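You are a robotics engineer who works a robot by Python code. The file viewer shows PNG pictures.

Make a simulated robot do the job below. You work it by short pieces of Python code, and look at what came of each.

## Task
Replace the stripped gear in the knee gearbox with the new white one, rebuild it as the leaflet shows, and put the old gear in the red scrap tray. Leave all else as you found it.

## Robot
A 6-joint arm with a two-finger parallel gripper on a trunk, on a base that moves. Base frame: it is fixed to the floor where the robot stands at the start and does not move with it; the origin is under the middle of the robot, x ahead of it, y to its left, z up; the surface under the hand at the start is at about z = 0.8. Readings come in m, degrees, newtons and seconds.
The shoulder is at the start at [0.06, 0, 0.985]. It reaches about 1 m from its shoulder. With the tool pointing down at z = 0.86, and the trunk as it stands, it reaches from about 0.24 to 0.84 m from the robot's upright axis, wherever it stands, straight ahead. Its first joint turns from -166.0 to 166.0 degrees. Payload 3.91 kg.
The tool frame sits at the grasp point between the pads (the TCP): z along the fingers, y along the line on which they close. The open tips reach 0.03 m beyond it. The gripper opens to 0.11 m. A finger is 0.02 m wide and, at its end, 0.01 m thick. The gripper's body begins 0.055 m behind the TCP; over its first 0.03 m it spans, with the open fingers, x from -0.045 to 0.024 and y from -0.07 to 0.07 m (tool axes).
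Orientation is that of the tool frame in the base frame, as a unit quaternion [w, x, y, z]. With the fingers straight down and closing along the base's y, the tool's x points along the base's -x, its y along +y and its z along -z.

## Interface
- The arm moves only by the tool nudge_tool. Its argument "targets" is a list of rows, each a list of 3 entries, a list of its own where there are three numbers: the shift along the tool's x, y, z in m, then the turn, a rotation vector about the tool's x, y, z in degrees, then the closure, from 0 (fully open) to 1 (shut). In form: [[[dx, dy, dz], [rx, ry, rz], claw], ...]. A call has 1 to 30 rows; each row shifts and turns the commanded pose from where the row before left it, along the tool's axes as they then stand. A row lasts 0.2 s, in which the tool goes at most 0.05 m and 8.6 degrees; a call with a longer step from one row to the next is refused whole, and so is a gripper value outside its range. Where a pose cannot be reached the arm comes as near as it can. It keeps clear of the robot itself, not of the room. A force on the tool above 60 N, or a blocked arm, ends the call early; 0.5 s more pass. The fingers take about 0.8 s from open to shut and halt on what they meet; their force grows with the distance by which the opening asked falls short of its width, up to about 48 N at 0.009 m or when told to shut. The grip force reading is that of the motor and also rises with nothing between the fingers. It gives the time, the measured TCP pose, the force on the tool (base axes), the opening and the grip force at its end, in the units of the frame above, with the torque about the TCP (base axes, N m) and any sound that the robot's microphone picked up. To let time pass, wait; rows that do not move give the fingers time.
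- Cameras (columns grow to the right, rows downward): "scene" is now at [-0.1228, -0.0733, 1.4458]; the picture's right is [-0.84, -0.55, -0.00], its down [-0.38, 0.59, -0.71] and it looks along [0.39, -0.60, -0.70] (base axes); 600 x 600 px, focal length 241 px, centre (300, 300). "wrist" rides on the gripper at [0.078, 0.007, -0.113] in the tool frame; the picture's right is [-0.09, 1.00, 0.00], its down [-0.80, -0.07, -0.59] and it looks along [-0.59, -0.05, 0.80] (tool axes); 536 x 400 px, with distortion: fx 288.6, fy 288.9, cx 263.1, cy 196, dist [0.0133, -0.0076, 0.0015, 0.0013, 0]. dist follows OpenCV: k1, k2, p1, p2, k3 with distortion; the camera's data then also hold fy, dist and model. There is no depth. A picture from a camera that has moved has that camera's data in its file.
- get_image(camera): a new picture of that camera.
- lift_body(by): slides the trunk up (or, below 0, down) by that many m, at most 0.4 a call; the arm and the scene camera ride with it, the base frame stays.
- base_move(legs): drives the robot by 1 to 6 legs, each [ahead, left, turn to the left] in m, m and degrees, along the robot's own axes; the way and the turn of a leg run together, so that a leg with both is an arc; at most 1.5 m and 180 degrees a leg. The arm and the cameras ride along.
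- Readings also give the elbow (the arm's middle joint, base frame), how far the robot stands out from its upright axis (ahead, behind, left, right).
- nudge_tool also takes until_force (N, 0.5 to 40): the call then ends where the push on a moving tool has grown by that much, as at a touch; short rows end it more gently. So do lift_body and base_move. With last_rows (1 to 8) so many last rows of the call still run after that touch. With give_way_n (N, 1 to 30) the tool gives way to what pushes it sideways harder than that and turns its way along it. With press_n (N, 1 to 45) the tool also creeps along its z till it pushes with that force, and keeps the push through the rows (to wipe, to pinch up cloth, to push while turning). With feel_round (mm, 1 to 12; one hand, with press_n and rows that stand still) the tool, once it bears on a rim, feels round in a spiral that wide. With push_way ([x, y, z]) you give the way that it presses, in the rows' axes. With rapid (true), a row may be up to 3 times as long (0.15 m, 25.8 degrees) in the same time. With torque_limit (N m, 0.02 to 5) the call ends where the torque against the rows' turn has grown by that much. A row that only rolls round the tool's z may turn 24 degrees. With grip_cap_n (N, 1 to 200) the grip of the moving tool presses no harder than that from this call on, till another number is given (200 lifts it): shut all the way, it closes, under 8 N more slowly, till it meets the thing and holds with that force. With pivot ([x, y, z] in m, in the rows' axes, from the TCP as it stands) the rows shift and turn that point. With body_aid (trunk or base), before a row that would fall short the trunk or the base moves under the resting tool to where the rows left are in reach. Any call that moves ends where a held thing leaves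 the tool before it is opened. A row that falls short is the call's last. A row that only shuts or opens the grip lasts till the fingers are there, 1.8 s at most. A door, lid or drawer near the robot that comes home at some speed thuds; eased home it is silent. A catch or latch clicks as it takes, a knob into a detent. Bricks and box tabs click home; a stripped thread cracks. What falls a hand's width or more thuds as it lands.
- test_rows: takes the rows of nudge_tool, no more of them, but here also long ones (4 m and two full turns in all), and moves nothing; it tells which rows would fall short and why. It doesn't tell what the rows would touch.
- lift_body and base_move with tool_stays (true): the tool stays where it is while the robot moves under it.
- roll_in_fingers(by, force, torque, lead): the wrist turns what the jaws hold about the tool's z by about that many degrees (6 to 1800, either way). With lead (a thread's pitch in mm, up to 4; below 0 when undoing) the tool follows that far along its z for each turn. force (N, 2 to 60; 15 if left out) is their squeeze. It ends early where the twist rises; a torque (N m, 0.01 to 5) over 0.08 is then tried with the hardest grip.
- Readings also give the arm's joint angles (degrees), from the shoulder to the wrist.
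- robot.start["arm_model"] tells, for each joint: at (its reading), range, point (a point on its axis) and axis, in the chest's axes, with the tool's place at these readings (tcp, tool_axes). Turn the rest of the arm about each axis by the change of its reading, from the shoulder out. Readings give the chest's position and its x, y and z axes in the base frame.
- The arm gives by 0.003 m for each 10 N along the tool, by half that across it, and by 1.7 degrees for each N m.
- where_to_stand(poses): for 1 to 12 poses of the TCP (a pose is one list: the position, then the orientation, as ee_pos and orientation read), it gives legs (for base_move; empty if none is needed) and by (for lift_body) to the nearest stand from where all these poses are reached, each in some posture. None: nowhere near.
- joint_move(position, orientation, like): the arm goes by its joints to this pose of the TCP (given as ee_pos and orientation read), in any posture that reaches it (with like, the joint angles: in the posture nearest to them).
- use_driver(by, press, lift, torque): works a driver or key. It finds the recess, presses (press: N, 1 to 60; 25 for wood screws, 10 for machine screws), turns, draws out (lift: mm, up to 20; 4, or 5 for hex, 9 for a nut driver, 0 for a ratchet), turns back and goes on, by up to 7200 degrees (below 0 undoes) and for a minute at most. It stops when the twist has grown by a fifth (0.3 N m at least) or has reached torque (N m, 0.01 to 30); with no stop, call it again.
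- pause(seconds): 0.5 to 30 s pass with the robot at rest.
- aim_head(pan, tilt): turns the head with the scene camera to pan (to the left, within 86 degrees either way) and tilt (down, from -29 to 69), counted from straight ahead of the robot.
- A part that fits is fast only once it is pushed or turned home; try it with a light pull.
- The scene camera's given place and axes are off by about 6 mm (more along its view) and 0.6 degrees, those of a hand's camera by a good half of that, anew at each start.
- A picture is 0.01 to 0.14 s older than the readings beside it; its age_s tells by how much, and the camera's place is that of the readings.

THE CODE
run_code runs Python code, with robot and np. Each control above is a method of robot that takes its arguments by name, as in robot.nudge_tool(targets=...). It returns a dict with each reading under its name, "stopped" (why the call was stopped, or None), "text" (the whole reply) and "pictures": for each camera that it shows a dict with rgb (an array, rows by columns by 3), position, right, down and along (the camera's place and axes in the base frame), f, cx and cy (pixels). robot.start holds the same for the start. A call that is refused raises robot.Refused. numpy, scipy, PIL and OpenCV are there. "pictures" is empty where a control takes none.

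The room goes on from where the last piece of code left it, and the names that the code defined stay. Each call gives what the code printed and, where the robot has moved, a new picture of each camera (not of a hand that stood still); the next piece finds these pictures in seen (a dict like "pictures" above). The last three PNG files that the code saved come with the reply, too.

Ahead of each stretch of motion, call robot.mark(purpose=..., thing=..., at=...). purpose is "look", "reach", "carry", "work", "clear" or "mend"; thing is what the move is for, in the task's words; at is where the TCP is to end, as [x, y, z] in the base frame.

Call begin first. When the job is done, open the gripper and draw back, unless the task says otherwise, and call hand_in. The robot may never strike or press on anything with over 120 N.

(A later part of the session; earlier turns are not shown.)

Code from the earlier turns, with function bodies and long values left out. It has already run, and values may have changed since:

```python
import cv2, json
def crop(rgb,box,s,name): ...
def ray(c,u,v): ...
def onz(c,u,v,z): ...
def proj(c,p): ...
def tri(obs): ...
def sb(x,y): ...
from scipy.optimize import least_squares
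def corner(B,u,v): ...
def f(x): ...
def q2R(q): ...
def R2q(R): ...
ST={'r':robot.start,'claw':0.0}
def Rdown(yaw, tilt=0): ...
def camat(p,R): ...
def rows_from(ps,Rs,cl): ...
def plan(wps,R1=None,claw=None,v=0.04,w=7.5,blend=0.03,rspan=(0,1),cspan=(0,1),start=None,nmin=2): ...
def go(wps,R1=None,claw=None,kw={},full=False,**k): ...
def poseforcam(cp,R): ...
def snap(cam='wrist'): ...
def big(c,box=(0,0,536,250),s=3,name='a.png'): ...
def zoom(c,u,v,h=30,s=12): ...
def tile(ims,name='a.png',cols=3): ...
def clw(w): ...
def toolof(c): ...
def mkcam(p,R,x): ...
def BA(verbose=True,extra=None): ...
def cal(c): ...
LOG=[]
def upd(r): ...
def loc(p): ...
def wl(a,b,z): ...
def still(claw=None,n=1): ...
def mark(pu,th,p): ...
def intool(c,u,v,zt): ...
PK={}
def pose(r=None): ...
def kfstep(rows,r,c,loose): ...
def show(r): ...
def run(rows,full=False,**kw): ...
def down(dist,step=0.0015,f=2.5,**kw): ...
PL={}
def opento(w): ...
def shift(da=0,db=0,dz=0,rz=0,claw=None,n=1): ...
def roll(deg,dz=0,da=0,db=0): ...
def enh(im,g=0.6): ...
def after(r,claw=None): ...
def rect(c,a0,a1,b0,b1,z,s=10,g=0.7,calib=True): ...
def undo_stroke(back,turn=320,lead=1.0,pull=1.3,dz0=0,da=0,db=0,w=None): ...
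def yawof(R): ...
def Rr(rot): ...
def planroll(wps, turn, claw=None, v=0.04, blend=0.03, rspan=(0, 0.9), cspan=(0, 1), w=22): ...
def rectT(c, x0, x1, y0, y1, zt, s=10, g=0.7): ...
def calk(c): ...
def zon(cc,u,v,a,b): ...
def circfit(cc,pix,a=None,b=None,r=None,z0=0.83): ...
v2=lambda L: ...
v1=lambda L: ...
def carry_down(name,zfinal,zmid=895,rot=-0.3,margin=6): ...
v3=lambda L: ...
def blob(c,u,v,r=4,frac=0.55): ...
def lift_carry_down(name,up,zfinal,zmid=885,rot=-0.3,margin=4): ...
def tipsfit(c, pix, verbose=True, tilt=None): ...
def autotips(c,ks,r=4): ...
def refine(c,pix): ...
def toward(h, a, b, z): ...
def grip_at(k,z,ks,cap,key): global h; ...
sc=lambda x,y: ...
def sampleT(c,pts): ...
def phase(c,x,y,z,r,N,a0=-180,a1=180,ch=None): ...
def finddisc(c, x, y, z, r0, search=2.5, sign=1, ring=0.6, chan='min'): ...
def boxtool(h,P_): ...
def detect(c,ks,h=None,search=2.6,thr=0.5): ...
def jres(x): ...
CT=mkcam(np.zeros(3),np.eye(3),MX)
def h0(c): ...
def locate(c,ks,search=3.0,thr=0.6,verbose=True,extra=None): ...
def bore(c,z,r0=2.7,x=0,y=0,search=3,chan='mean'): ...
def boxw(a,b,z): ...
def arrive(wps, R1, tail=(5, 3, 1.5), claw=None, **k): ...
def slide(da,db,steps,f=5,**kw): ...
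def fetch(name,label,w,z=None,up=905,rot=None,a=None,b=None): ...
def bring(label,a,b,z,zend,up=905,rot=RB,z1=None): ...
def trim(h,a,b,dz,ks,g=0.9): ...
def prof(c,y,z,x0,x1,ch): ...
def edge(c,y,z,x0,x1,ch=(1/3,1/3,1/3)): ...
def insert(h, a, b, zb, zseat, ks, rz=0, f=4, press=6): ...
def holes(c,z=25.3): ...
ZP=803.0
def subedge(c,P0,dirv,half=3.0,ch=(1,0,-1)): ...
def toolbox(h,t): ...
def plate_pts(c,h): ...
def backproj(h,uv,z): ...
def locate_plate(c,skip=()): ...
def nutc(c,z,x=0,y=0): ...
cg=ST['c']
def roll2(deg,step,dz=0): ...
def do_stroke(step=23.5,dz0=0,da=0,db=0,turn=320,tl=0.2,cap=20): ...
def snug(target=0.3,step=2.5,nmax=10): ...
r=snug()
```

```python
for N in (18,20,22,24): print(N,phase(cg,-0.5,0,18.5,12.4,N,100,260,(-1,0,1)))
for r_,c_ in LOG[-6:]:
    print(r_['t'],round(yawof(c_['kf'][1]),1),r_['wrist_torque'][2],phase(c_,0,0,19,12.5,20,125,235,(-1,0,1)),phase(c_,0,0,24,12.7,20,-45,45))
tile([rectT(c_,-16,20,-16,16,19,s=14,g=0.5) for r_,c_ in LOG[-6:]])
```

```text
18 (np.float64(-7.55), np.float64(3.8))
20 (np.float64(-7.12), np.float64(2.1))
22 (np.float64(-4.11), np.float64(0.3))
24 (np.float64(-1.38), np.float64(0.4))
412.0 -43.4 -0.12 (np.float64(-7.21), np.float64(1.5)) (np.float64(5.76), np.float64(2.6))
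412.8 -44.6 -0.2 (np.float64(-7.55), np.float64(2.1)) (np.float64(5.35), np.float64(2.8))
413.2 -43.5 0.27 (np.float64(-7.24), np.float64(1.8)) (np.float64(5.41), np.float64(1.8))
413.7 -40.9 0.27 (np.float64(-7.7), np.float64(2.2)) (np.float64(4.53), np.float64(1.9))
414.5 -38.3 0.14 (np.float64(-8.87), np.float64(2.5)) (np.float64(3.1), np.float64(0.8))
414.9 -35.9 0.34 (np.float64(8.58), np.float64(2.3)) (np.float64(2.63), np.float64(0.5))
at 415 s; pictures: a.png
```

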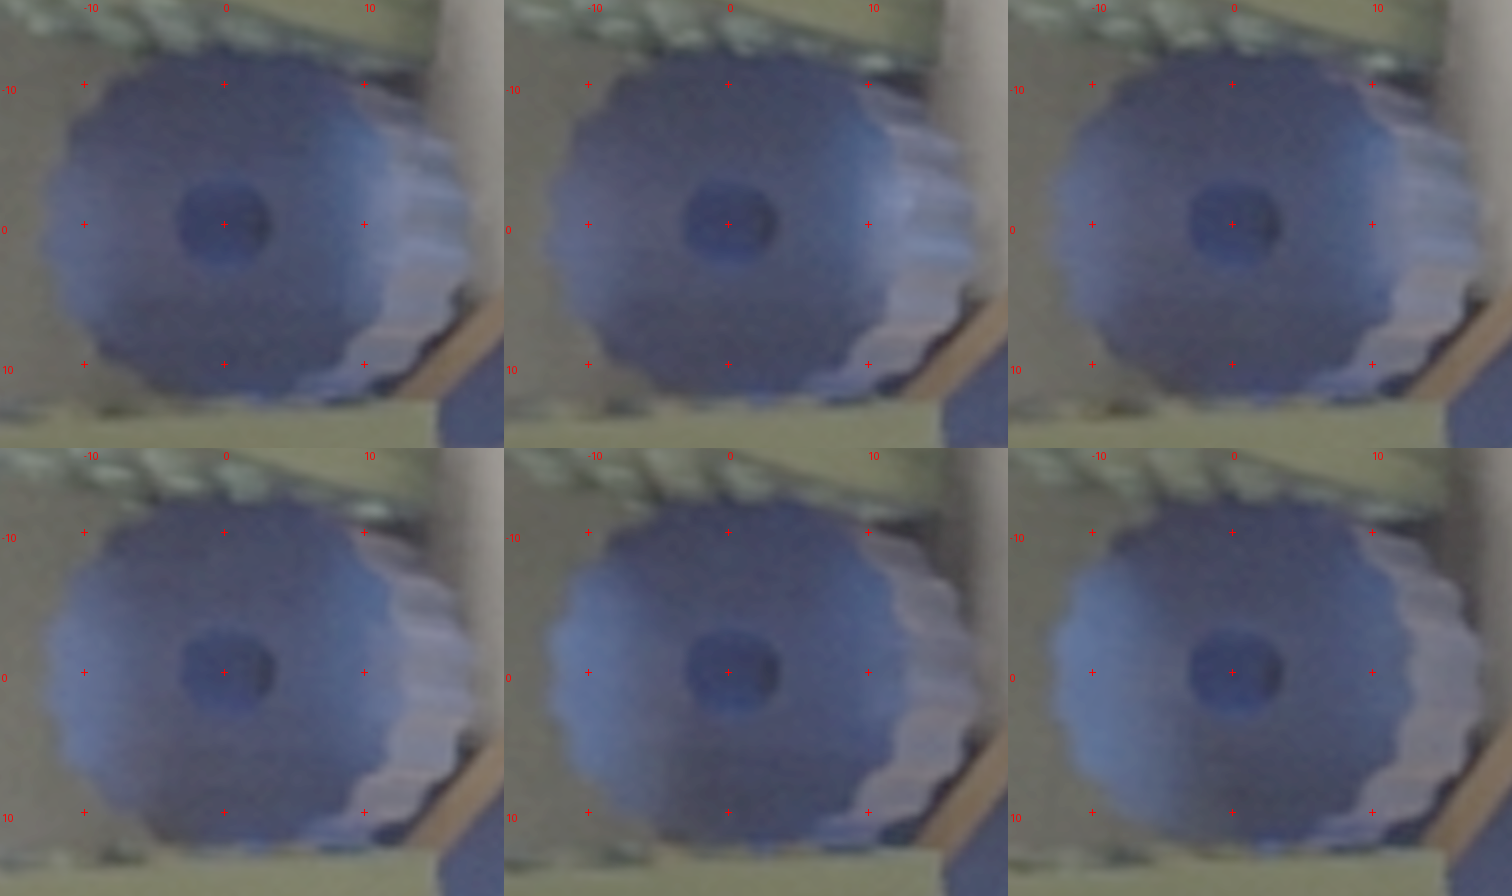

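```python
mark('clear','blue thumb nut at the motor end',boxw(146.5,0,920))
r=run(opento(0.037));NLO=ST['c']
a,b=-95.4,107.5;l=loc(pose()[0]);mark('reach','blue thumb nut for the output end',wl(a,b,831.7))
r=run(arrive([wl(l[0],l[1],922),wl(a,b,898),wl(a,b,831.7)],Rr(-33),blend=0.035,v=0.04))
c=ST['c'];print(nutc(c,18.2))
tile([enh(zoom(NLO,260,150,50,6),0.6),rectT(c,-22,22,-22,22,18.2,s=12)],cols=2)
```

```text
t 415.7 est [146.2   2.2 887. ] meas [147.2   1.8 887.2] rot [  0.16   0.08 -35.86] F [ 0.4 -0.2  0.5] T [0.   0.06 0.  ] w 0.0363 g 0.1 stop None
  >> mean force: [-0.68, -0.44, -0.65]
t 418.6 est [-95.5 108.3 832.1] meas [-95.7 109.1 832.6] rot [ -0.01   0.05 -32.98] F [0.9 0.9 0.1] T [ 0.02 -0.01  0.  ] w 0.0363 g 0.1 stop None
[-0.3   2.3   0.57]
at 419 s; pictures: scene, wrist, a.png
```

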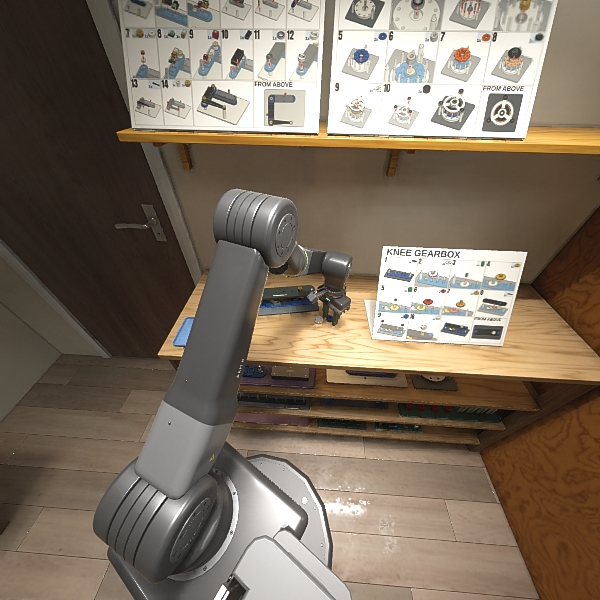

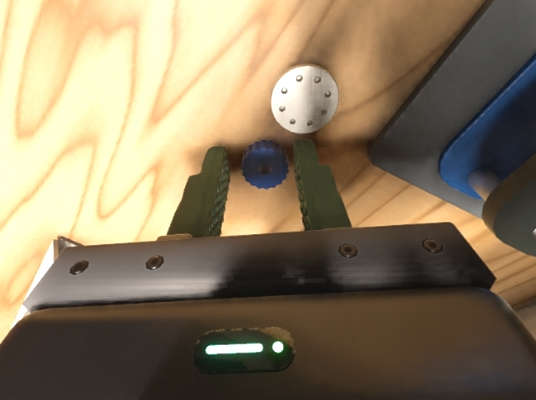

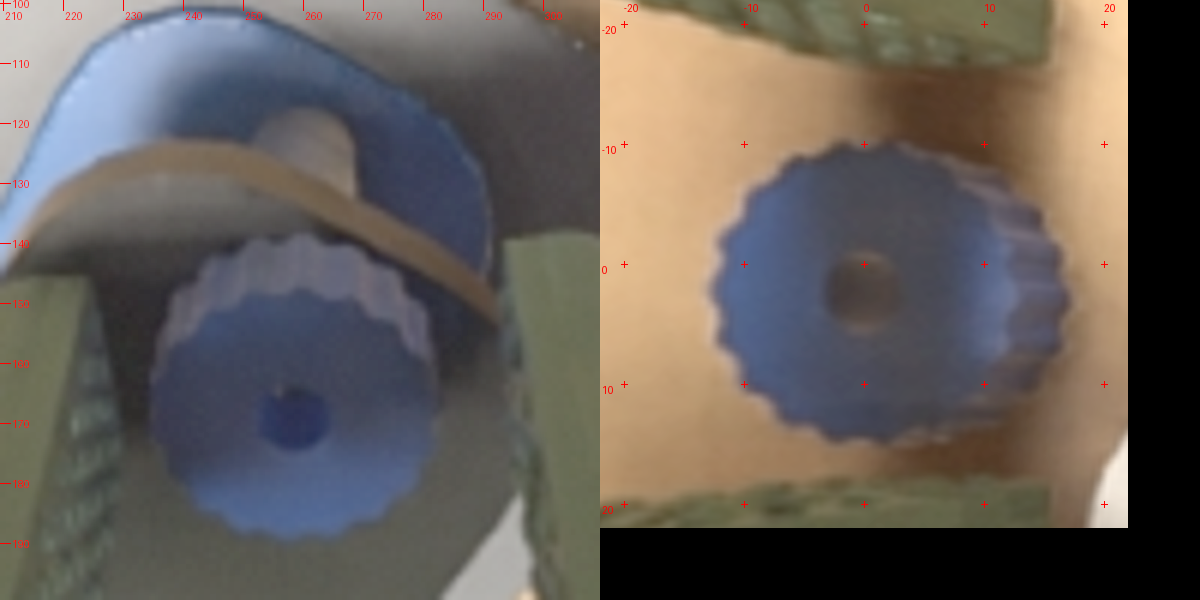

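```python
r=run([[[-0.0002,0.002,0],[0,0,0],ST['claw']]]+still(1.0),grip_cap_n=22);cg=ST['c'];print(nutc(cg,18.4))
l=loc(pose()[0]);mark('carry','blue thumb nut for the output end',boxw(-46,0,893))
rows=planroll([wl(l[0],l[1],890),wl(-46.1,1.8,918),wl(-46.1,1.8,906.2)],-227-yawof(pose()[1]),rspan=(0.12,1.0),w=17,v=0.03)
rows+=[[[0,0,t/1000],[0,0,0],1.0] for t in (4,2.5,1.2,0.5)]
print(len(rows),robot.test_rows(targets=rows)['text'])
r=run(rows,rapid=True);c=ST['c'];print(r['joint angles'])
def plate_gen(c,specs,verbose=True):
    hp=np.r_[h0(c),0,0];obs=[]
    for a,b,k in specs:
        t=boxtool(hp,[a,b,ZP]);t2=boxtool(hp,[a+(k==0),b+(k==1),ZP]);p,g=subedge(c,t,t2-t,half=3.0);obs.append((proj(CT,p/1000),k,(a,b)[k],g))
    def f(x):
        return [(backproj(x,uv,ZP)[k]-v)/0.15 for uv,k,v,g in obs]+[(x[0]-hp[0])/1.5,(x[1]-hp[1])/1.5,(x[2]-hp[2])/0.5,(x[3]-hp[3])/0.2,x[4]/0.05,x[5]/0.05]
    s=least_squares(f,hp,loss='soft_l1')
    if verbose: print('plate',np.round(s.x[:4],2),'prior',np.round(hp[:4],2),'max res',np.round(np.abs(s.fun[:-6]).max()*0.15,2))
    return s.x
SP_R=[(-70.9,b,0) for b in (-50,-40,-30,-20,-10,0,10,20,30,40,48)]+[(a,-61.2,1) for a in (-58,-45,-30,-15,0,20,40,60,90,120)]
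for r_,c_ in LOG:
    if r_['t'] in (33.6,41.4,114.0,121.8,123.0): print(r_['t'],end=' ');plate_gen(c_,SP_R)
h=plate_gen(c,SP_R)
tile([enh(zoom(x,260,130,70,5),0.6) for x in (PK['nutR2'][1],c)])
```

```text
t 420.2 est [-94.3 107.2 832.3] meas [-93.8 108.4 832.7] rot [ -0.05   0.05 -32.86] F [1.1 0.7 0.7] T [-0.01 -0.    0.02] w 0.0251 g 18.7 stop None
[-1.4   0.    0.61]
19 every row is in reach
  (off by [-2.2 -0.6  0.1] )
t 424.2 est [-48.    2.9 898.1] meas [-48.2   2.8 898.1] rot [ -0.01   0.07 133.12] F [-0.1 -0.1 -0.5] T [-0.01 -0.    0.05] w 0.0251 g 18.4 stop None
[72.9, 57.7, 0.0, 49.1, 0.1, 72.9, -159.7]
33.6 plate [-48.12  -1.66 890.22 130.11] prior [-45.74  -0.79 890.25 130.26] max res 0.37
41.4 plate [-47.3   -0.24 889.85 129.96] prior [-44.91   0.48 889.89 130.24] max res 0.43
114.0 plate [-48.65  -0.53 892.46 139.19] prior [-46.52  -0.36 892.49 139.37] max res 0.18
121.8 plate [-47.76  -0.37 895.12 133.33] prior [-45.6   -0.16 895.15 133.41] max res 0.22
123.0 plate [-47.44   0.52 909.65 133.37] prior [-45.23   0.02 909.68 133.45] max res 0.18
plate [-50.     0.11 898.99 133.73] prior [-47.66   1.18 899.03 133.37] max res 0.43
at 424 s; pictures: scene, wrist, a.png
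```

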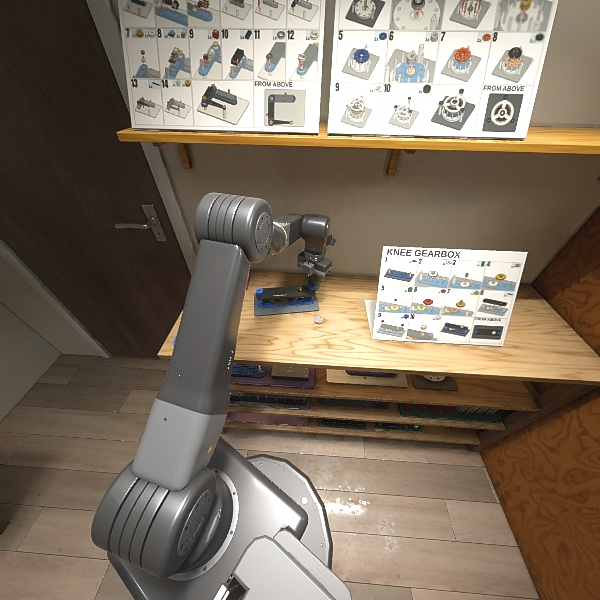

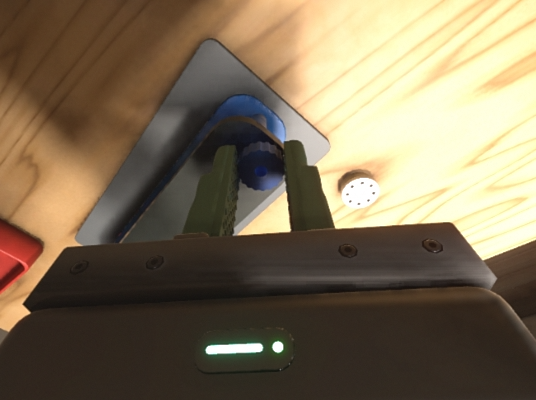

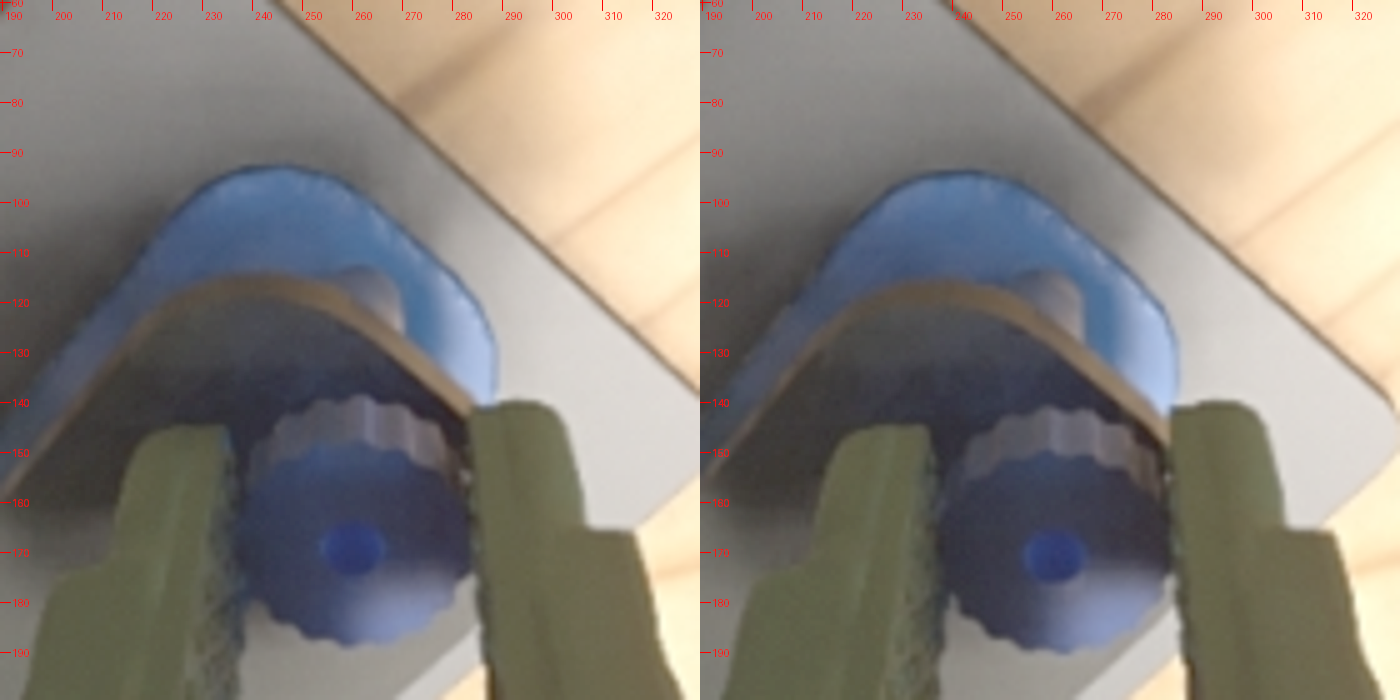

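```python
mark('work','blue thumb nut at the output end',boxw(-46,0,888.5))
r=run(shift(0.6,-1.5,-1.8,n=2)+still(n=1));h=plate_gen(ST['c'],SP_R)
da,db=-48.95-h[0],-1.65-h[1];print(da,db)
if np.hypot(da,db)<1.6:
    r=slide(0.9*da,0.9*db,[0.2,0.6]+[1]*10,f=3);h=plate_gen(ST['c'],SP_R)
```

```text
t 424.9 est [-47.1   1.6 896. ] meas [-46.7   2.  895.5] rot [ -0.01   0.11 133.2 ] F [ 0.6  0.  -0.5] T [-0.02 -0.01  0.02] w 0.0251 g 18.4 stop None
plate [-49.01  -1.25 896.95 133.79] prior [-46.78  -0.05 896.99 133.45] max res 0.22
0.06100518360945273 -0.403471549757102
t 426.5 est [-46.5   1.  894.6] meas [-45.7   0.6 894.6] rot [ -0.05   0.16 133.29] F [-1.8 -0.1 -0.8] T [-0.05  0.04 -0.01] w 0.0251 g 18.5 stop stopped in row 5: the force on the tool changed by as much as was asked; the commanded pose now lies on the row's line, as far along as the tool got
  >> stopped in row 5: the force on the tool changed by as much as was asked; the commanded pose now lies on the row's line, as far along as the tool got
plate [-48.56  -2.22 895.57 133.72] prior [-46.16  -0.69 895.6  133.54] max res 0.22
at 427 s; pictures: scene, wrist
```

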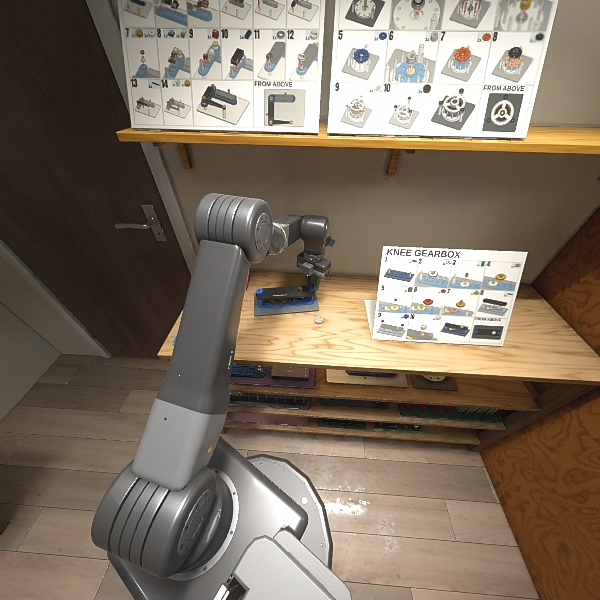

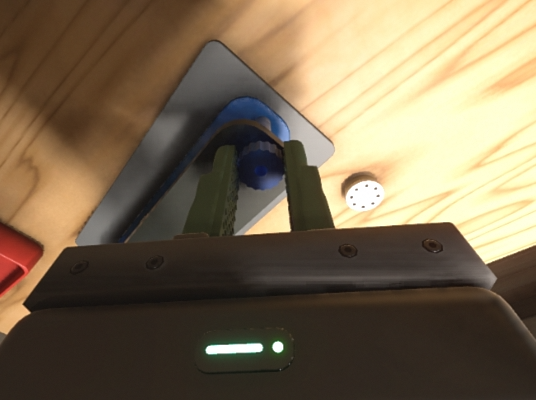

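```python
def run_pivot(rows,pv,**kw):
    r=robot.nudge_tool(targets=rows,pivot=pv,**kw);after(r,claw=rows[-1][2]);return r
rows=shift(-0.3,0.45,0)+[[[0,0,0],[0,0,320/14],1.0] for _ in range(14)]+still(n=2)
try: r=run_pivot(rows,[-0.0014,0,0],press_n=4,torque_limit=0.2)
except robot.Refused as ex: print('refused',ex)
```

```text
t 430.6 est [-45.4   0.5 892.7] meas [-45.4   0.5 892.7] rot [-0.34  0.03 93.46] F [-0.6 -3.5  5.8] T [ 0.01 -0.02  0.02] w 0.0251 g 18.5 stop None
  >> mean force: [-0.18, -1.2, 3.36]
[72.5, 58.2, 0.0, 49.3, -0.1, 72.1, 160.7]
at 431 s; pictures: scene, wrist
```

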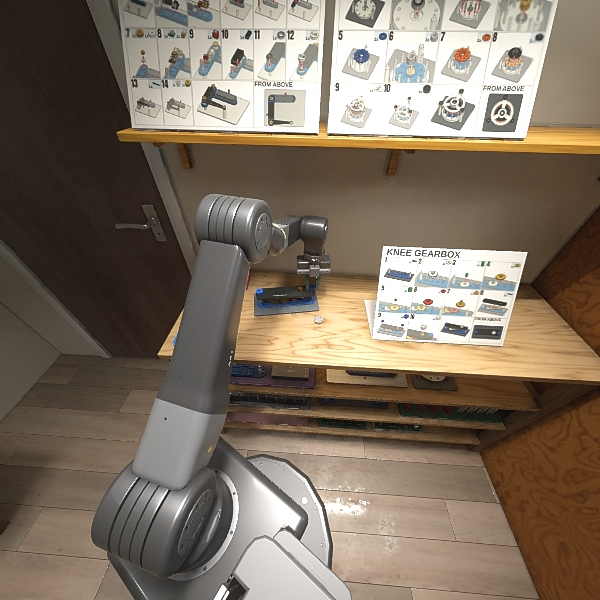

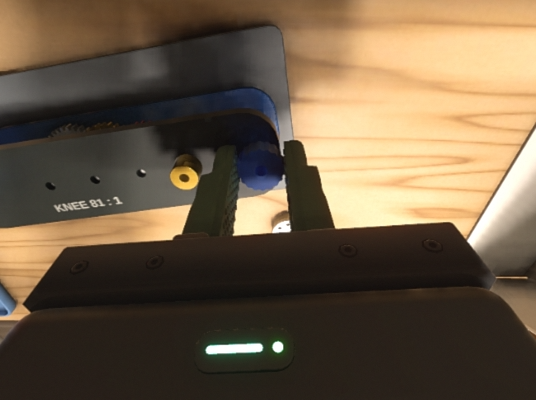

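```python
r=run(shift(0,0,2.6,n=2)+still(n=3))
print(nutc(ST['c'],18.7));hh=locate(ST['c'],(1,2,3),thr=0.5)
```

```text
(off by [ 0.  -0.  -2.6] )
t 431.7 est [-45.4   0.5 892.8] meas [-45.4   0.5 892.7] rot [-0.24  0.06 93.39] F [-1.1 -1.3 -0.9] T [-0.03 -0.01 -0.05] w 0.0251 g 18.5 stop None
  >> mean force: [-1.2, -1.77, 0.15]
[-0.8   0.    0.61]
box [-46.66  -2.51 893.1   93.62] +- [0.34 0.33 0.49] prior [-45.1  -1.2 893.8] {2: 0.59, 3: 0.71} res 0.16
at 432 s; pictures: scene, wrist
```

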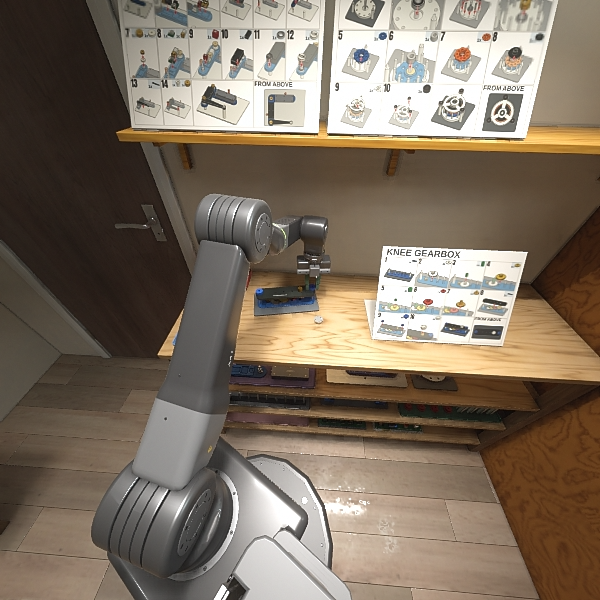

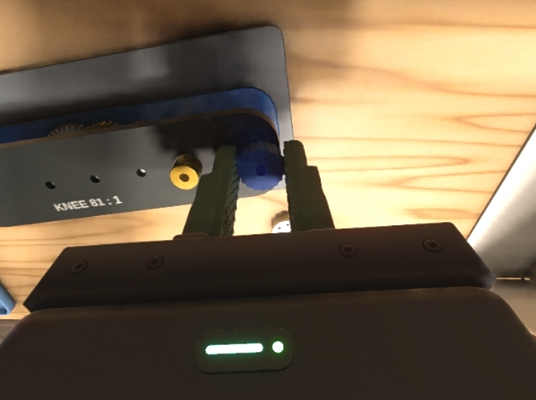

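```python
r=run(shift(0,0,1.3)+still(n=3))
```

```text
t 432.6 est [-45.1   0.4 893.3] meas [-44.6   0.3 892.5] rot [-0.2   0.08 93.36] F [-3.4 -0.6 -2.8] T [-0.06 -0.01  0.  ] w 0.0251 g 18.8 stop None
  >> mean force: [-2.06, -2.43, -2.8]
at 433 s; pictures: scene, wrist
```

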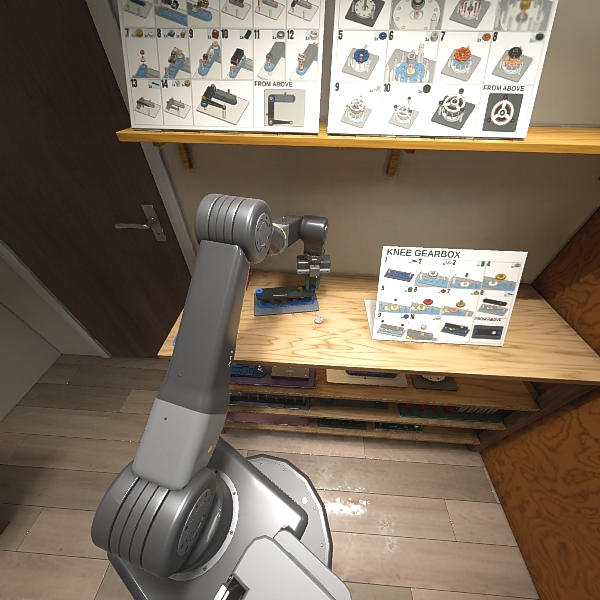

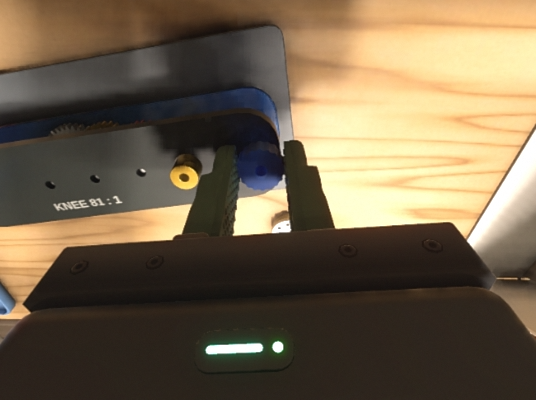

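```python
for k in range(2,5):
    r=do_stroke(dz0=-0.9 if k==2 else 0,da=-0.4 if k==2 else 0,db=1.3 if k==2 else 0)
    print('   nut in hand',nutc(ST['c'],18.7))
    if r['stopped'] or np.linalg.norm(r['mean force'])>6: break
print(k)
```

```text
t 433.8 est [-45.    0.3 893.3] meas [-44.7  -0.  893.4] rot [-0.16  0.09 93.33] F [-0.2 -0.2  0.2] T [-0.   -0.04 -0.01] w 0.033 g 0.1 stop None
  >> mean force: [-0.71, -1.08, -0.18]
t 437.9 est [-45.4   1.5 892.5] meas [-45.4   1.1 892.7] rot [ -0.13   0.13 133.27] F [ 1.9 -0.6  2.3] T [-0.06 -0.03  0.01] w 0.0248 g 16.5 stop None
t 441.2 est [-45.5   1.5 891.7] meas [-45.6   1.6 892.1] rot [-0.13  0.08 93.36] F [ 1.3 -4.1  2.9] T [-0.09  0.01  0.04] w 0.025 g 18.7 stop None
  >> mean force: [3.04, -1.85, 2.74]
   nut in hand [0.2  0.   0.69]
t 442.6 est [-45.4   1.5 891.9] meas [-45.    1.4 892.3] rot [-0.09  0.07 93.47] F [ 1.5  0.3 -0.2] T [-0.02  0.03 -0.04] w 0.0347 g 0.1 stop None
  >> mean force: [0.65, 0.05, -0.12]
t 446.7 est [-45.6   1.5 891.7] meas [-46.6   1.8 891.1] rot [ -0.03   0.17 133.4 ] F [ 2.  -0.7  0. ] T [-0.07 -0.02  0.  ] w 0.0246 g 18.3 stop None
t 450.0 est [-45.6   1.6 890.5] meas [-45.6   1.7 889.3] rot [-0.17  0.13 93.42] F [-0.3 -6.2  1.7] T [-0.07 -0.04  0.01] w 0.0247 g 17.8 stop None
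  >> mean force: [3.38, -3.67, 1.8]
   nut in hand [-0.3  -0.1   0.73]
t 452.3 est [-45.7   1.6 890.2] meas [-46.2   1.7 889. ] rot [-0.19  0.13 93.43] F [-0.1  1.   0.6] T [-0.02 -0.04 -0.01] w 0.0328 g 0.1 stop None
  >> mean force: [0.44, 0.01, -0.05]
t 456.4 est [-45.7   1.7 890. ] meas [-45.7   2.4 889. ] rot [ -0.08   0.17 133.43] F [ 1.3 -0.8 -0.3] T [0.06 0.   0.  ] w 0.025 g 16.7 stop None
t 459.8 est [-45.7   1.9 888.9] meas [-45.6   2.6 887.8] rot [-0.14  0.1  93.47] F [1.5 0.1 2.4] T [-0.01 -0.01  0.02] w 0.0253 g 18.5 stop None
  >> mean force: [1.19, -0.11, 2.54]
   nut in hand [ 0.3  -0.1   0.72]
4
at 460 s; pictures: scene, wrist
```

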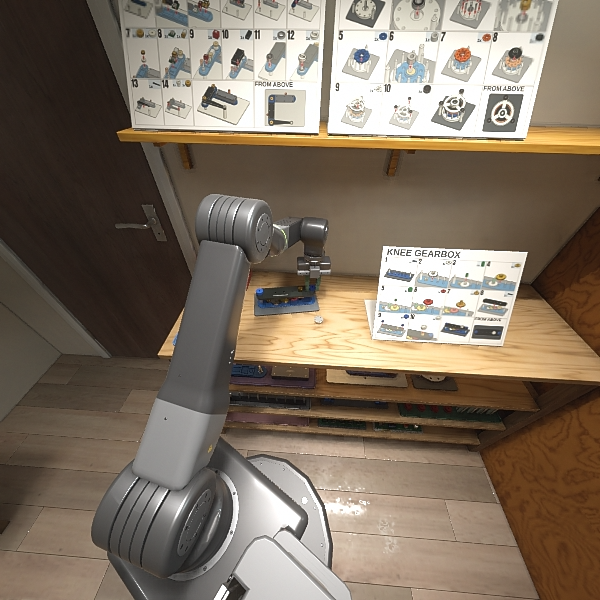

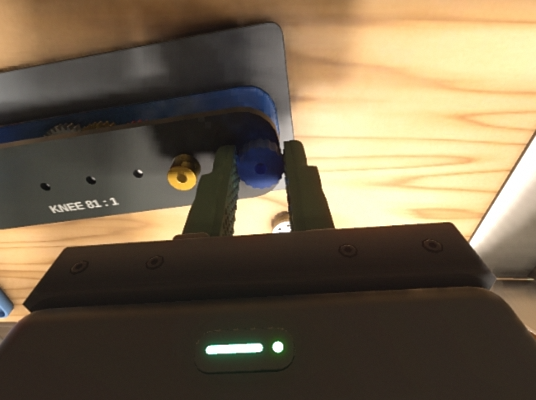

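```python
r=do_stroke(step=11.5,dz0=0.4,cap=26)
print(r['joint angles'])
if r['stopped']:
    r=run(roll2(5,2.5)+still(n=1))
    if r['wrist_torque'][2]<0.3: r=snug(nmax=3)
tile([enh(zoom(ST['c'],260,150,50,7),0.5)])
```

```text
t 461.1 est [-45.8   1.8 888.8] meas [-46.3   1.6 888.4] rot [-0.13  0.08 93.45] F [0.4 0.  1.2] T [-0.01 -0.02  0.  ] w 0.0334 g 0.2 stop None
  >> mean force: [0.33, -0.1, 0.92]
t 465.3 est [-45.6   2.  889.1] meas [-44.8   3.  888.5] rot [ -0.09   0.1  133.4 ] F [ 0.6 -0.5  1. ] T [-0.03 -0.02  0.03] w 0.0247 g 23.2 stop None
t 469.5 est [-45.2   2.2 888.1] meas [-44.2   2.4 888.1] rot [ -0.03  -0.13 -28.38] F [ 2.2 -0.5 -0.4] T [ 0.03  0.05 -0.09] w 0.0245 g 22.9 stop stopped in row 18: the torque grew by the amount asked; the commanded pose is now the measured one
  >> stopped in row 18: the torque grew by the amount asked; the commanded pose is now the measured one
[72.6, 58.2, 0.0, 49.9, -0.1, 71.7, 36.4]
t 470.2 est [-44.9   2.2 888.3] meas [-43.8   2.4 888.5] rot [  0.01   0.04 -26.73] F [ 1.2 -0.6  0.2] T [-0.01 -0.    0.23] w 0.0245 g 23.0 stop None
t 470.7 est [-44.7   2.2 888.3] meas [-44.2   2.2 888.3] rot [  0.04  -0.01 -24.17] F [ 1.4 -0.4  2.3] T [0.02 0.02 0.22] w 0.0245 g 23.2 stop None
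t 471.7 est [-44.6   2.1 888.2] meas [-44.2   1.7 888.1] rot [  0.01  -0.1  -21.55] F [ 0.8 -0.5 -0.2] T [-0.    0.03  0.16] w 0.0243 g 23.0 stop None
t 472.1 est [-44.7   2.1 888.2] meas [-44.7   1.9 888.2] rot [ -0.05  -0.1  -19.12] F [ 1.4 -0.4 -0.3] T [-0.04 -0.02  0.3 ] w 0.0243 g 23.4 stop None
at 472 s; pictures: scene, wrist, a.png
```

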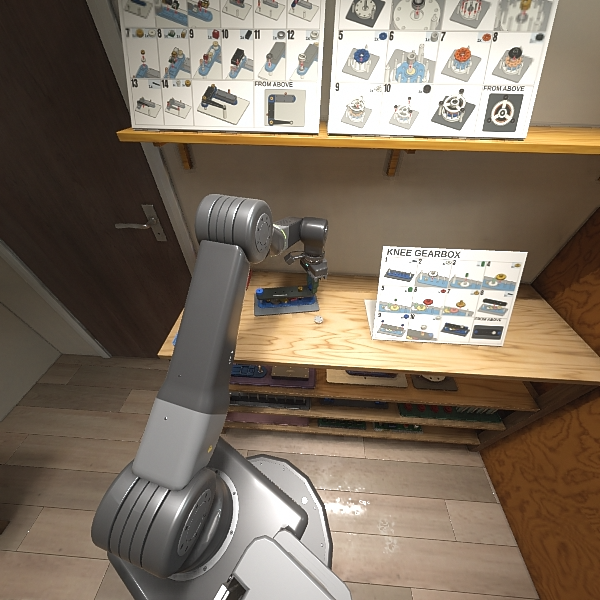

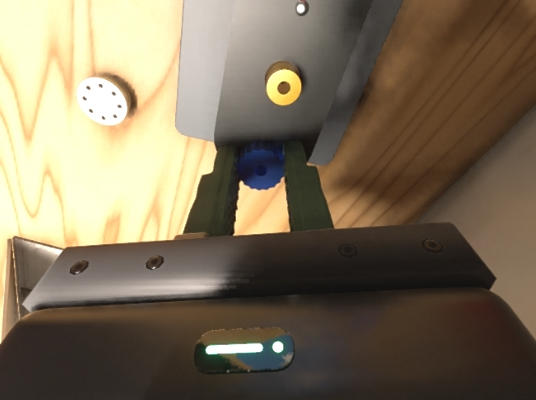

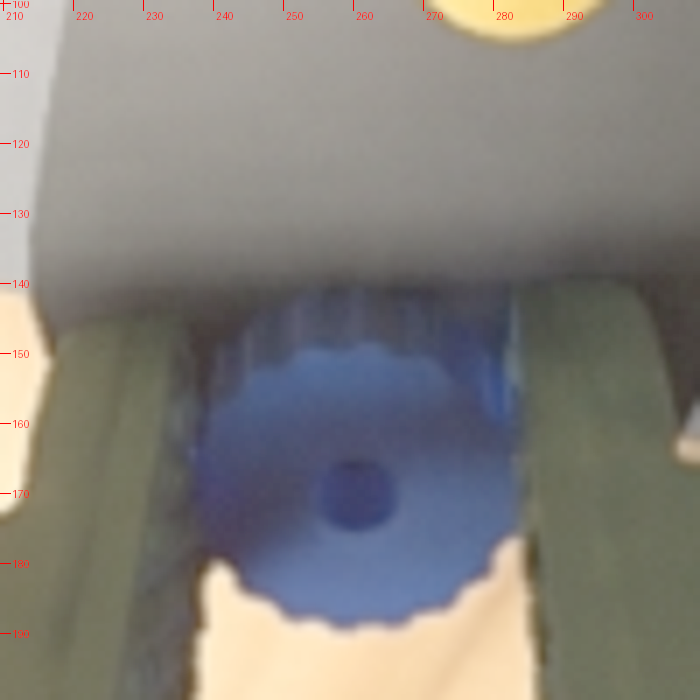

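```python
for N in (16,18,20,22,24): print(N,phase(ST['c'],-0.4,0,18.7,12.5,N,120,240,(-1,0,0)))
for r_,c_ in LOG[-5:]:
    print(r_['t'],round(yawof(c_['kf'][1]),1),r_['wrist_torque'][2],[phase(c_,-0.4,0,18.7,12.5,N,125,235,(-1,0,0)) for N in (18,20)])
```

```text
16 (np.float64(11.19), np.float64(7.5))
18 (np.float64(-9.73), np.float64(12.9))
20 (np.float64(-8.63), np.float64(11.4))
22 (np.float64(-7.63), np.float64(4.8))
24 (np.float64(-4.05), np.float64(0.5))
469.5 -28.4 -0.09 [(np.float64(-7.04), np.float64(6.4)), (np.float64(-6.22), np.float64(6.2))]
470.2 -26.7 0.23 [(np.float64(-7.53), np.float64(8.1)), (np.float64(-6.74), np.float64(7.5))]
470.7 -24.2 0.22 [(np.float64(-8.35), np.float64(11.6)), (np.float64(-7.47), np.float64(10.6))]
471.7 -21.5 0.16 [(np.float64(-9.41), np.float64(13.5)), (np.float64(-8.51), np.float64(12.7))]
472.1 -19.1 0.3 [(np.float64(-9.74), np.float64(12.8)), (np.float64(-8.64), np.float64(11.6))]
at 472 s; pictures: none, as the robot has not moved
```

```python
for i in range(4):
    r=run(roll2(5,2.5)+still(n=1));c_=ST['c']
    print('    knurl',[phase(c_,-0.4,0,18.7,12.5,N,125,235,(-1,0,0)) for N in (18,20)])
    if r['wrist_torque'][2]>0.45 or 'heard' in r['text']: break
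```

```text
t 472.8 est [-44.6   1.9 888.1] meas [-44.4   1.2 887.7] rot [ -0.1   -0.09 -14.16] F [ 1.6 -2.8  2.8] T [-0.1   0.02  0.33] w 0.0245 g 23.5 stop None
    knurl [(np.float64(8.06), np.float64(14.4)), (np.float64(7.23), np.float64(11.8))]
t 473.5 est [-44.6   1.9 888. ] meas [-44.3   1.8 887.5] rot [-0.12 -0.08 -9.21] F [-1.1 -3.3 -0.5] T [-0.01  0.05  0.25] w 0.0249 g 25.3 stop None
    knurl [(np.float64(3.21), np.float64(13.6)), (np.float64(2.68), np.float64(11.7))]
t 474.2 est [-44.5   1.9 888. ] meas [-44.2   2.2 888.1] rot [-0.16 -0.07 -4.22] F [ 0.4 -2.9  0.3] T [-0.07  0.01  0.19] w 0.0249 g 25.4 stop None
    knurl [(np.float64(-2.02), np.float64(8.4)), (np.float64(-1.83), np.float64(6.7))]
t 474.9 est [-44.6   1.8 887.9] meas [-45.3   1.1 887.7] rot [-0.18 -0.04  0.82] F [ 0.4 -1.2 -0.4] T [-0.02 -0.02  0.19] w 0.0246 g 25.3 stop None
    knurl [(np.float64(-6.54), np.float64(21.2)), (np.float64(-6.07), np.float64(16.5))]
at 475 s; pictures: scene, wrist
```

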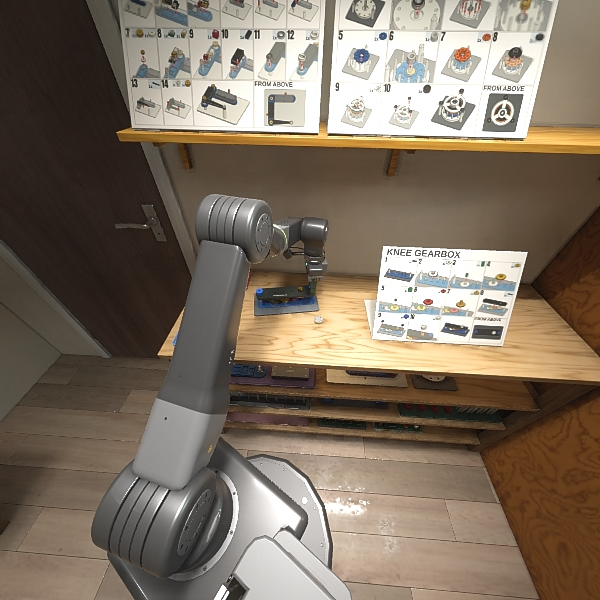

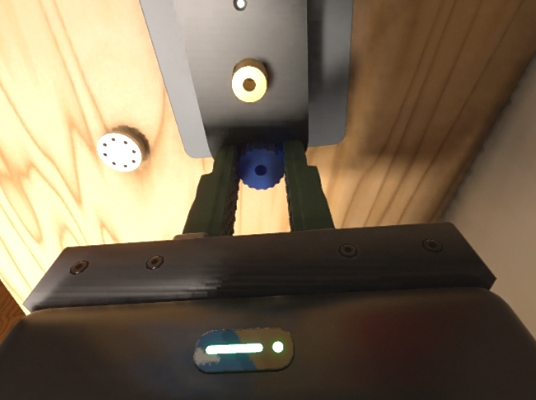

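```python
print(PL.get('horn'))
print(pose())
```

```text
((array([ 0.12  , -0.5837,  0.8318]), array([[ 0.7628,  0.6466, -0.0003],
       [ 0.6466, -0.7628, -0.0002],
       [-0.0004, -0.0001, -1.    ]])), {'position': array([ 0.1837, -0.5361,  0.9446]), 'right': array([ 0.5768, -0.8169,  0.0001]), 'down': array([-0.6569, -0.4638,  0.5943]), 'along': array([-0.4855, -0.3429, -0.8042]), 'f': 288.6, 'cx': 263.1, 'cy': 196.0, 'fy': 288.9, 'dist': array([ 0.0133, -0.0076,  0.0015,  0.0013,  0.    ]), 'model': 'radial', 'age_s': 0.023, 'rgb': array([[[255, 255, 202],
        [255, 255, 201],
        [255, 254, 200],
        ...,
        [ 54,  44,  33],
        [ 53,  43,  32],
        [ 54,  44,  31]],

       [[255, 252, 199],
        [255, 253, 199],
        [255, 254, 200],
        ...,
        [ 55,  44,  33],
        [ 55,  44,  32],
        [ 57,  46,  34]],

       [[255, 251, 199],
        [255, 253, 199],
        [255, 253, 200],
        ...,
        [ 55,  45,  33],
        [ 54,  43,  31],
        [ 56,  45,  33]],

       ...,

       [[ 46,  37,  31],
        [ 46,  38,  32],
        [ 46,  38,  32],
        ...,
        [ 38,  31,  26],
        [ 38,  31,  26],
        [ 38,  31,  25]],

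       [[ 45,  39,  32],
        [ 46,  39,  32],
        [ 46,  38,  32],
        ...,
        [ 40,  33,  28],
        [ 39,  32,  27],
        [ 37,  31,  25]],

       [[ 45,  42,  33],
        [ 45,  39,  31],
        [ 46,  39,  32],
        ...,
        [ 38,  32,  27],
        [ 39,  32,  26],
        [ 38,  32,  26]]], shape=(400, 536, 3), dtype=uint8), 'kf': (array([ 0.12  , -0.5837,  0.8318]), array([[ 0.7628,  0.6466, -0.0003],
       [ 0.6466, -0.7628, -0.0002],
       [-0.0004, -0.0001, -1.    ]])), 'w': 0.0308})
(array([ 0.1971, -0.6583,  0.8879]), array([[ 0.7716,  0.6361,  0.0014],
       [ 0.6361, -0.7716, -0.0029],
       [-0.0008,  0.0032, -1.    ]]))
at 475 s; pictures: none, as the robot has not moved
```

```python
l=loc(pose()[0])
mark('clear','blue thumb nut',wl(l[0],l[1],905))
r=run(opento(0.037))
print(loc(pose()[0]),r['width'])
r=fetch('horn','white horn',0.046,z=838,up=912)
print(loc(pose()[0]),yawof(pose()[1]))
from PIL import Image
Image.fromarray(np.hstack([ST['c']['rgb'],PL['horn'][1]['rgb']])).save('a.png')
```

```text
t 475.7 est [-44.8   1.7 888. ] meas [-45.5   1.2 888.5] rot [-0.16 -0.12  0.96] F [-0.3  1.2  0.4] T [-0.06  0.01  0.  ] w 0.0368 g 0.0 stop None
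  >> mean force: [0.62, -0.23, -0.4]
[-44.7973   1.669  888.0413] 0.0368
t 478.0 est [-54.8 108.9 838. ] meas [-54.1 109.6 838.1] rot [ 0.05 -0.    0.15] F [-0.6  0.   0. ] T [ 0.03  0.   -0.03] w 0.046 g 0.0 stop None
[-54.8301 108.8741 838.0311] 0.14593256461554466
at 478 s; pictures: scene, wrist, a.png
```

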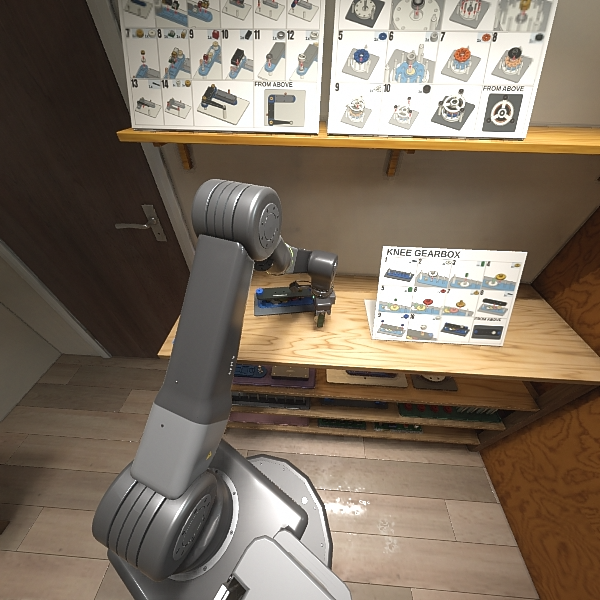

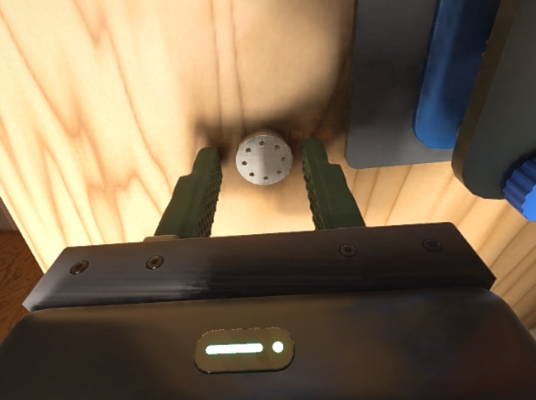

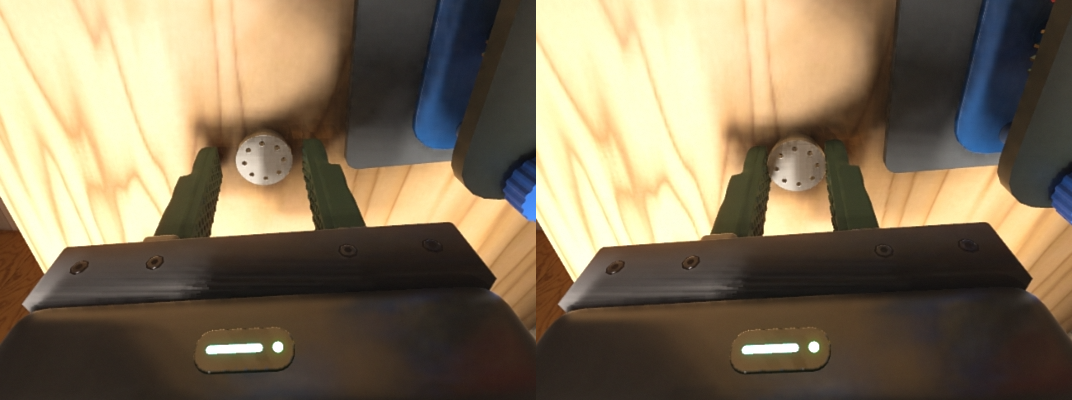

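```python
c=ST['c']
A=cv2.resize(c['rgb'][115:205,215:315],None,fx=6,fy=6,interpolation=cv2.INTER_CUBIC)
B=cv2.resize(PL['horn'][1]['rgb'][115:205,215:315],None,fx=6,fy=6,interpolation=cv2.INTER_CUBIC)
C=cv2.resize(PK['horn'][1]['rgb'][115:205,215:315],None,fx=6,fy=6,interpolation=cv2.INTER_CUBIC)
Image.fromarray(np.hstack([A,B,C])).save('a.png')
print(loc(PK['horn'][0][0]))
```

```text
[ -0.367   -1.3501 894.0244]
at 478 s; pictures: a.png
```

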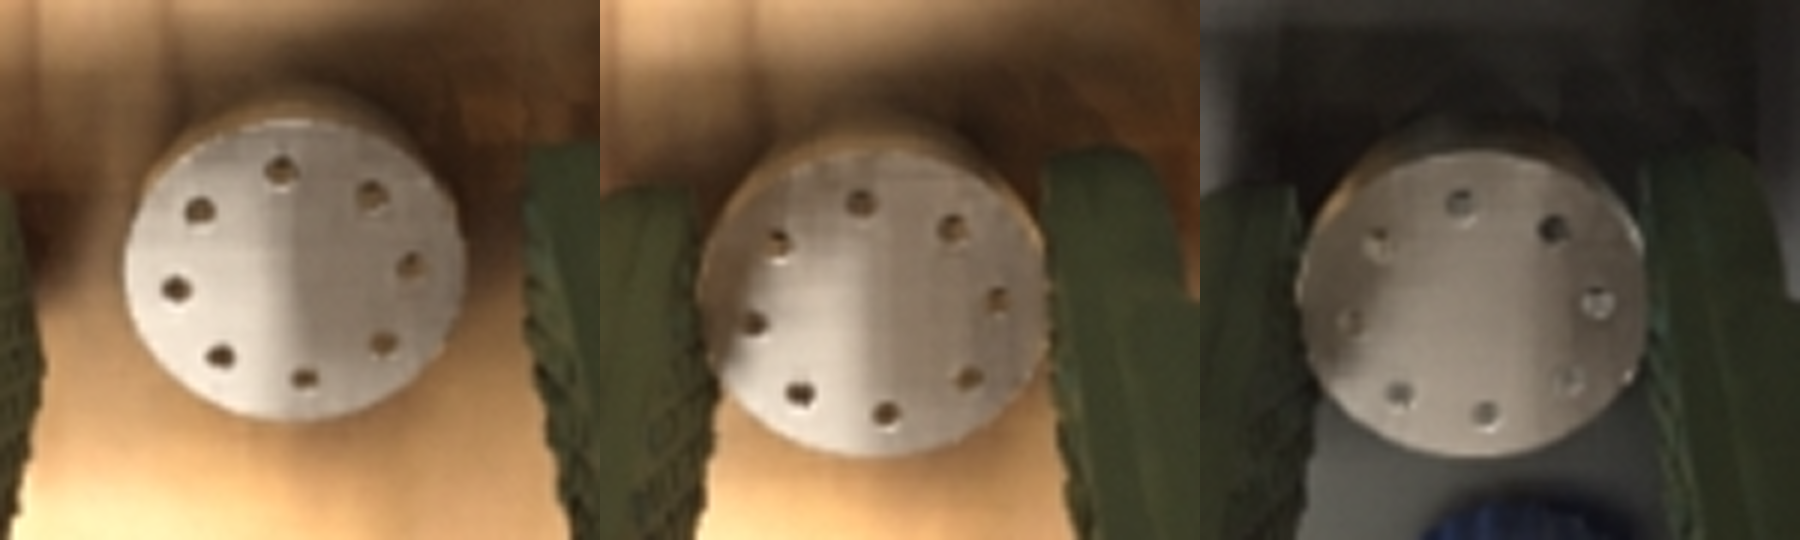

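```python
def hc(pts,zt):
    P_=np.array([intool(None,215+(x+.5)/6-.5,115+(y+.5)/6-.5,zt) for x,y in pts]);m=P_.mean(0)
    return np.round(m,2),np.round(np.linalg.norm(P_-m,axis=1),2)
Ap=[(281,171),(373,195),(411,266),(384,344),(305,378),(220,357),(176,289),(200,210)]
Bp=[(260,203),(353,229),(398,301),(368,378),(285,413),(200,394),(154,323),(179,242)]
print(hc(Bp,21.5));print(hc(Ap,27.7));print(hc(Ap,26.7))
print(finddisc(PL['horn'][1],0,0,21.5,16,search=3))
```

```text
(array([-0.36, -0.01, 21.5 ]), array([11.07, 10.95, 11.22, 11.16, 10.99, 11.28, 11.06, 11.07]))
(array([-0.48,  1.72, 27.7 ]), array([11.05, 11.21, 11.  , 11.27, 11.11, 11.2 , 11.13, 11.12]))
(array([ 0.08,  1.77, 26.7 ]), array([10.97, 11.13, 10.93, 11.19, 11.03, 11.12, 11.05, 11.04]))
(np.float64(-0.5), np.float64(-0.3), 0.2961311638355255)
at 478 s; pictures: none, as the robot has not moved
```

```python
mark('reach','white horn',wl(-55.2,107,831.8))
r=run(shift(-0.4,-1.8,-6.2,n=2))
r=run(still(1.0),grip_cap_n=40)
print(r['text'])
A=cv2.resize(ST['c']['rgb'][115:205,215:315],None,fx=6,fy=6,interpolation=cv2.INTER_CUBIC)
Image.fromarray(np.hstack([A,B])).save('a.png')
```

```text
t 478.8 est [-55.  107.2 831.7] meas [-54.5 107.4 831.4] rot [ 0.08 -0.01  0.23] F [0.5 0.6 0.8] T [ 0.   -0.03  0.  ] w 0.046 g 0.0 stop None
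t 479.8 est [-55.  107.6 831.9] meas [-54.9 108.9 832.4] rot [0.04 0.02 0.29] F [ 0.3 -0.3  0.7] T [ 0.01  0.01 -0.01] w 0.0303 g 38.1 stop None
  >> mean force: [-0.08, -0.14, 0.06]
t: 479.8
ee_pos: [0.1212, -0.583, 0.8324]
orientation: [0.001, 0.94, 0.34, 0.002]
ft_force: [0.4, 0.0, 0.7]
mean force: [-0.08, -0.14, 0.06]
wrist_torque: [0.0, 0.01, -0.01]
width: 0.0303
grip_force: 38.1
joint angles: [77.7, 52.8, 0.0, 71.8, 0.2, 55.2, 62.4]
elbow: [0.1258, -0.3046, 1.2846]
joints allow a turn about the tool's z of: [110.0, -230.0]
trunk travel left (down, up): [-0.4, 0.14]
robot x, y, heading: [-0.0014, -0.0027, 0.1]
stands out: [0.28, 0.28, 0.28, 0.642]
chest position: [0.0004, -0.0017, 0.9838]
chest axes: [[1.0, 0.0, 0.0001], [0.0, 1.0, 0.0021], [-0.0001, -0.0021, 1.0]]
head pan, tilt: [-56.9, 44.3]
at 480 s; pictures: scene, wrist, a.png
```

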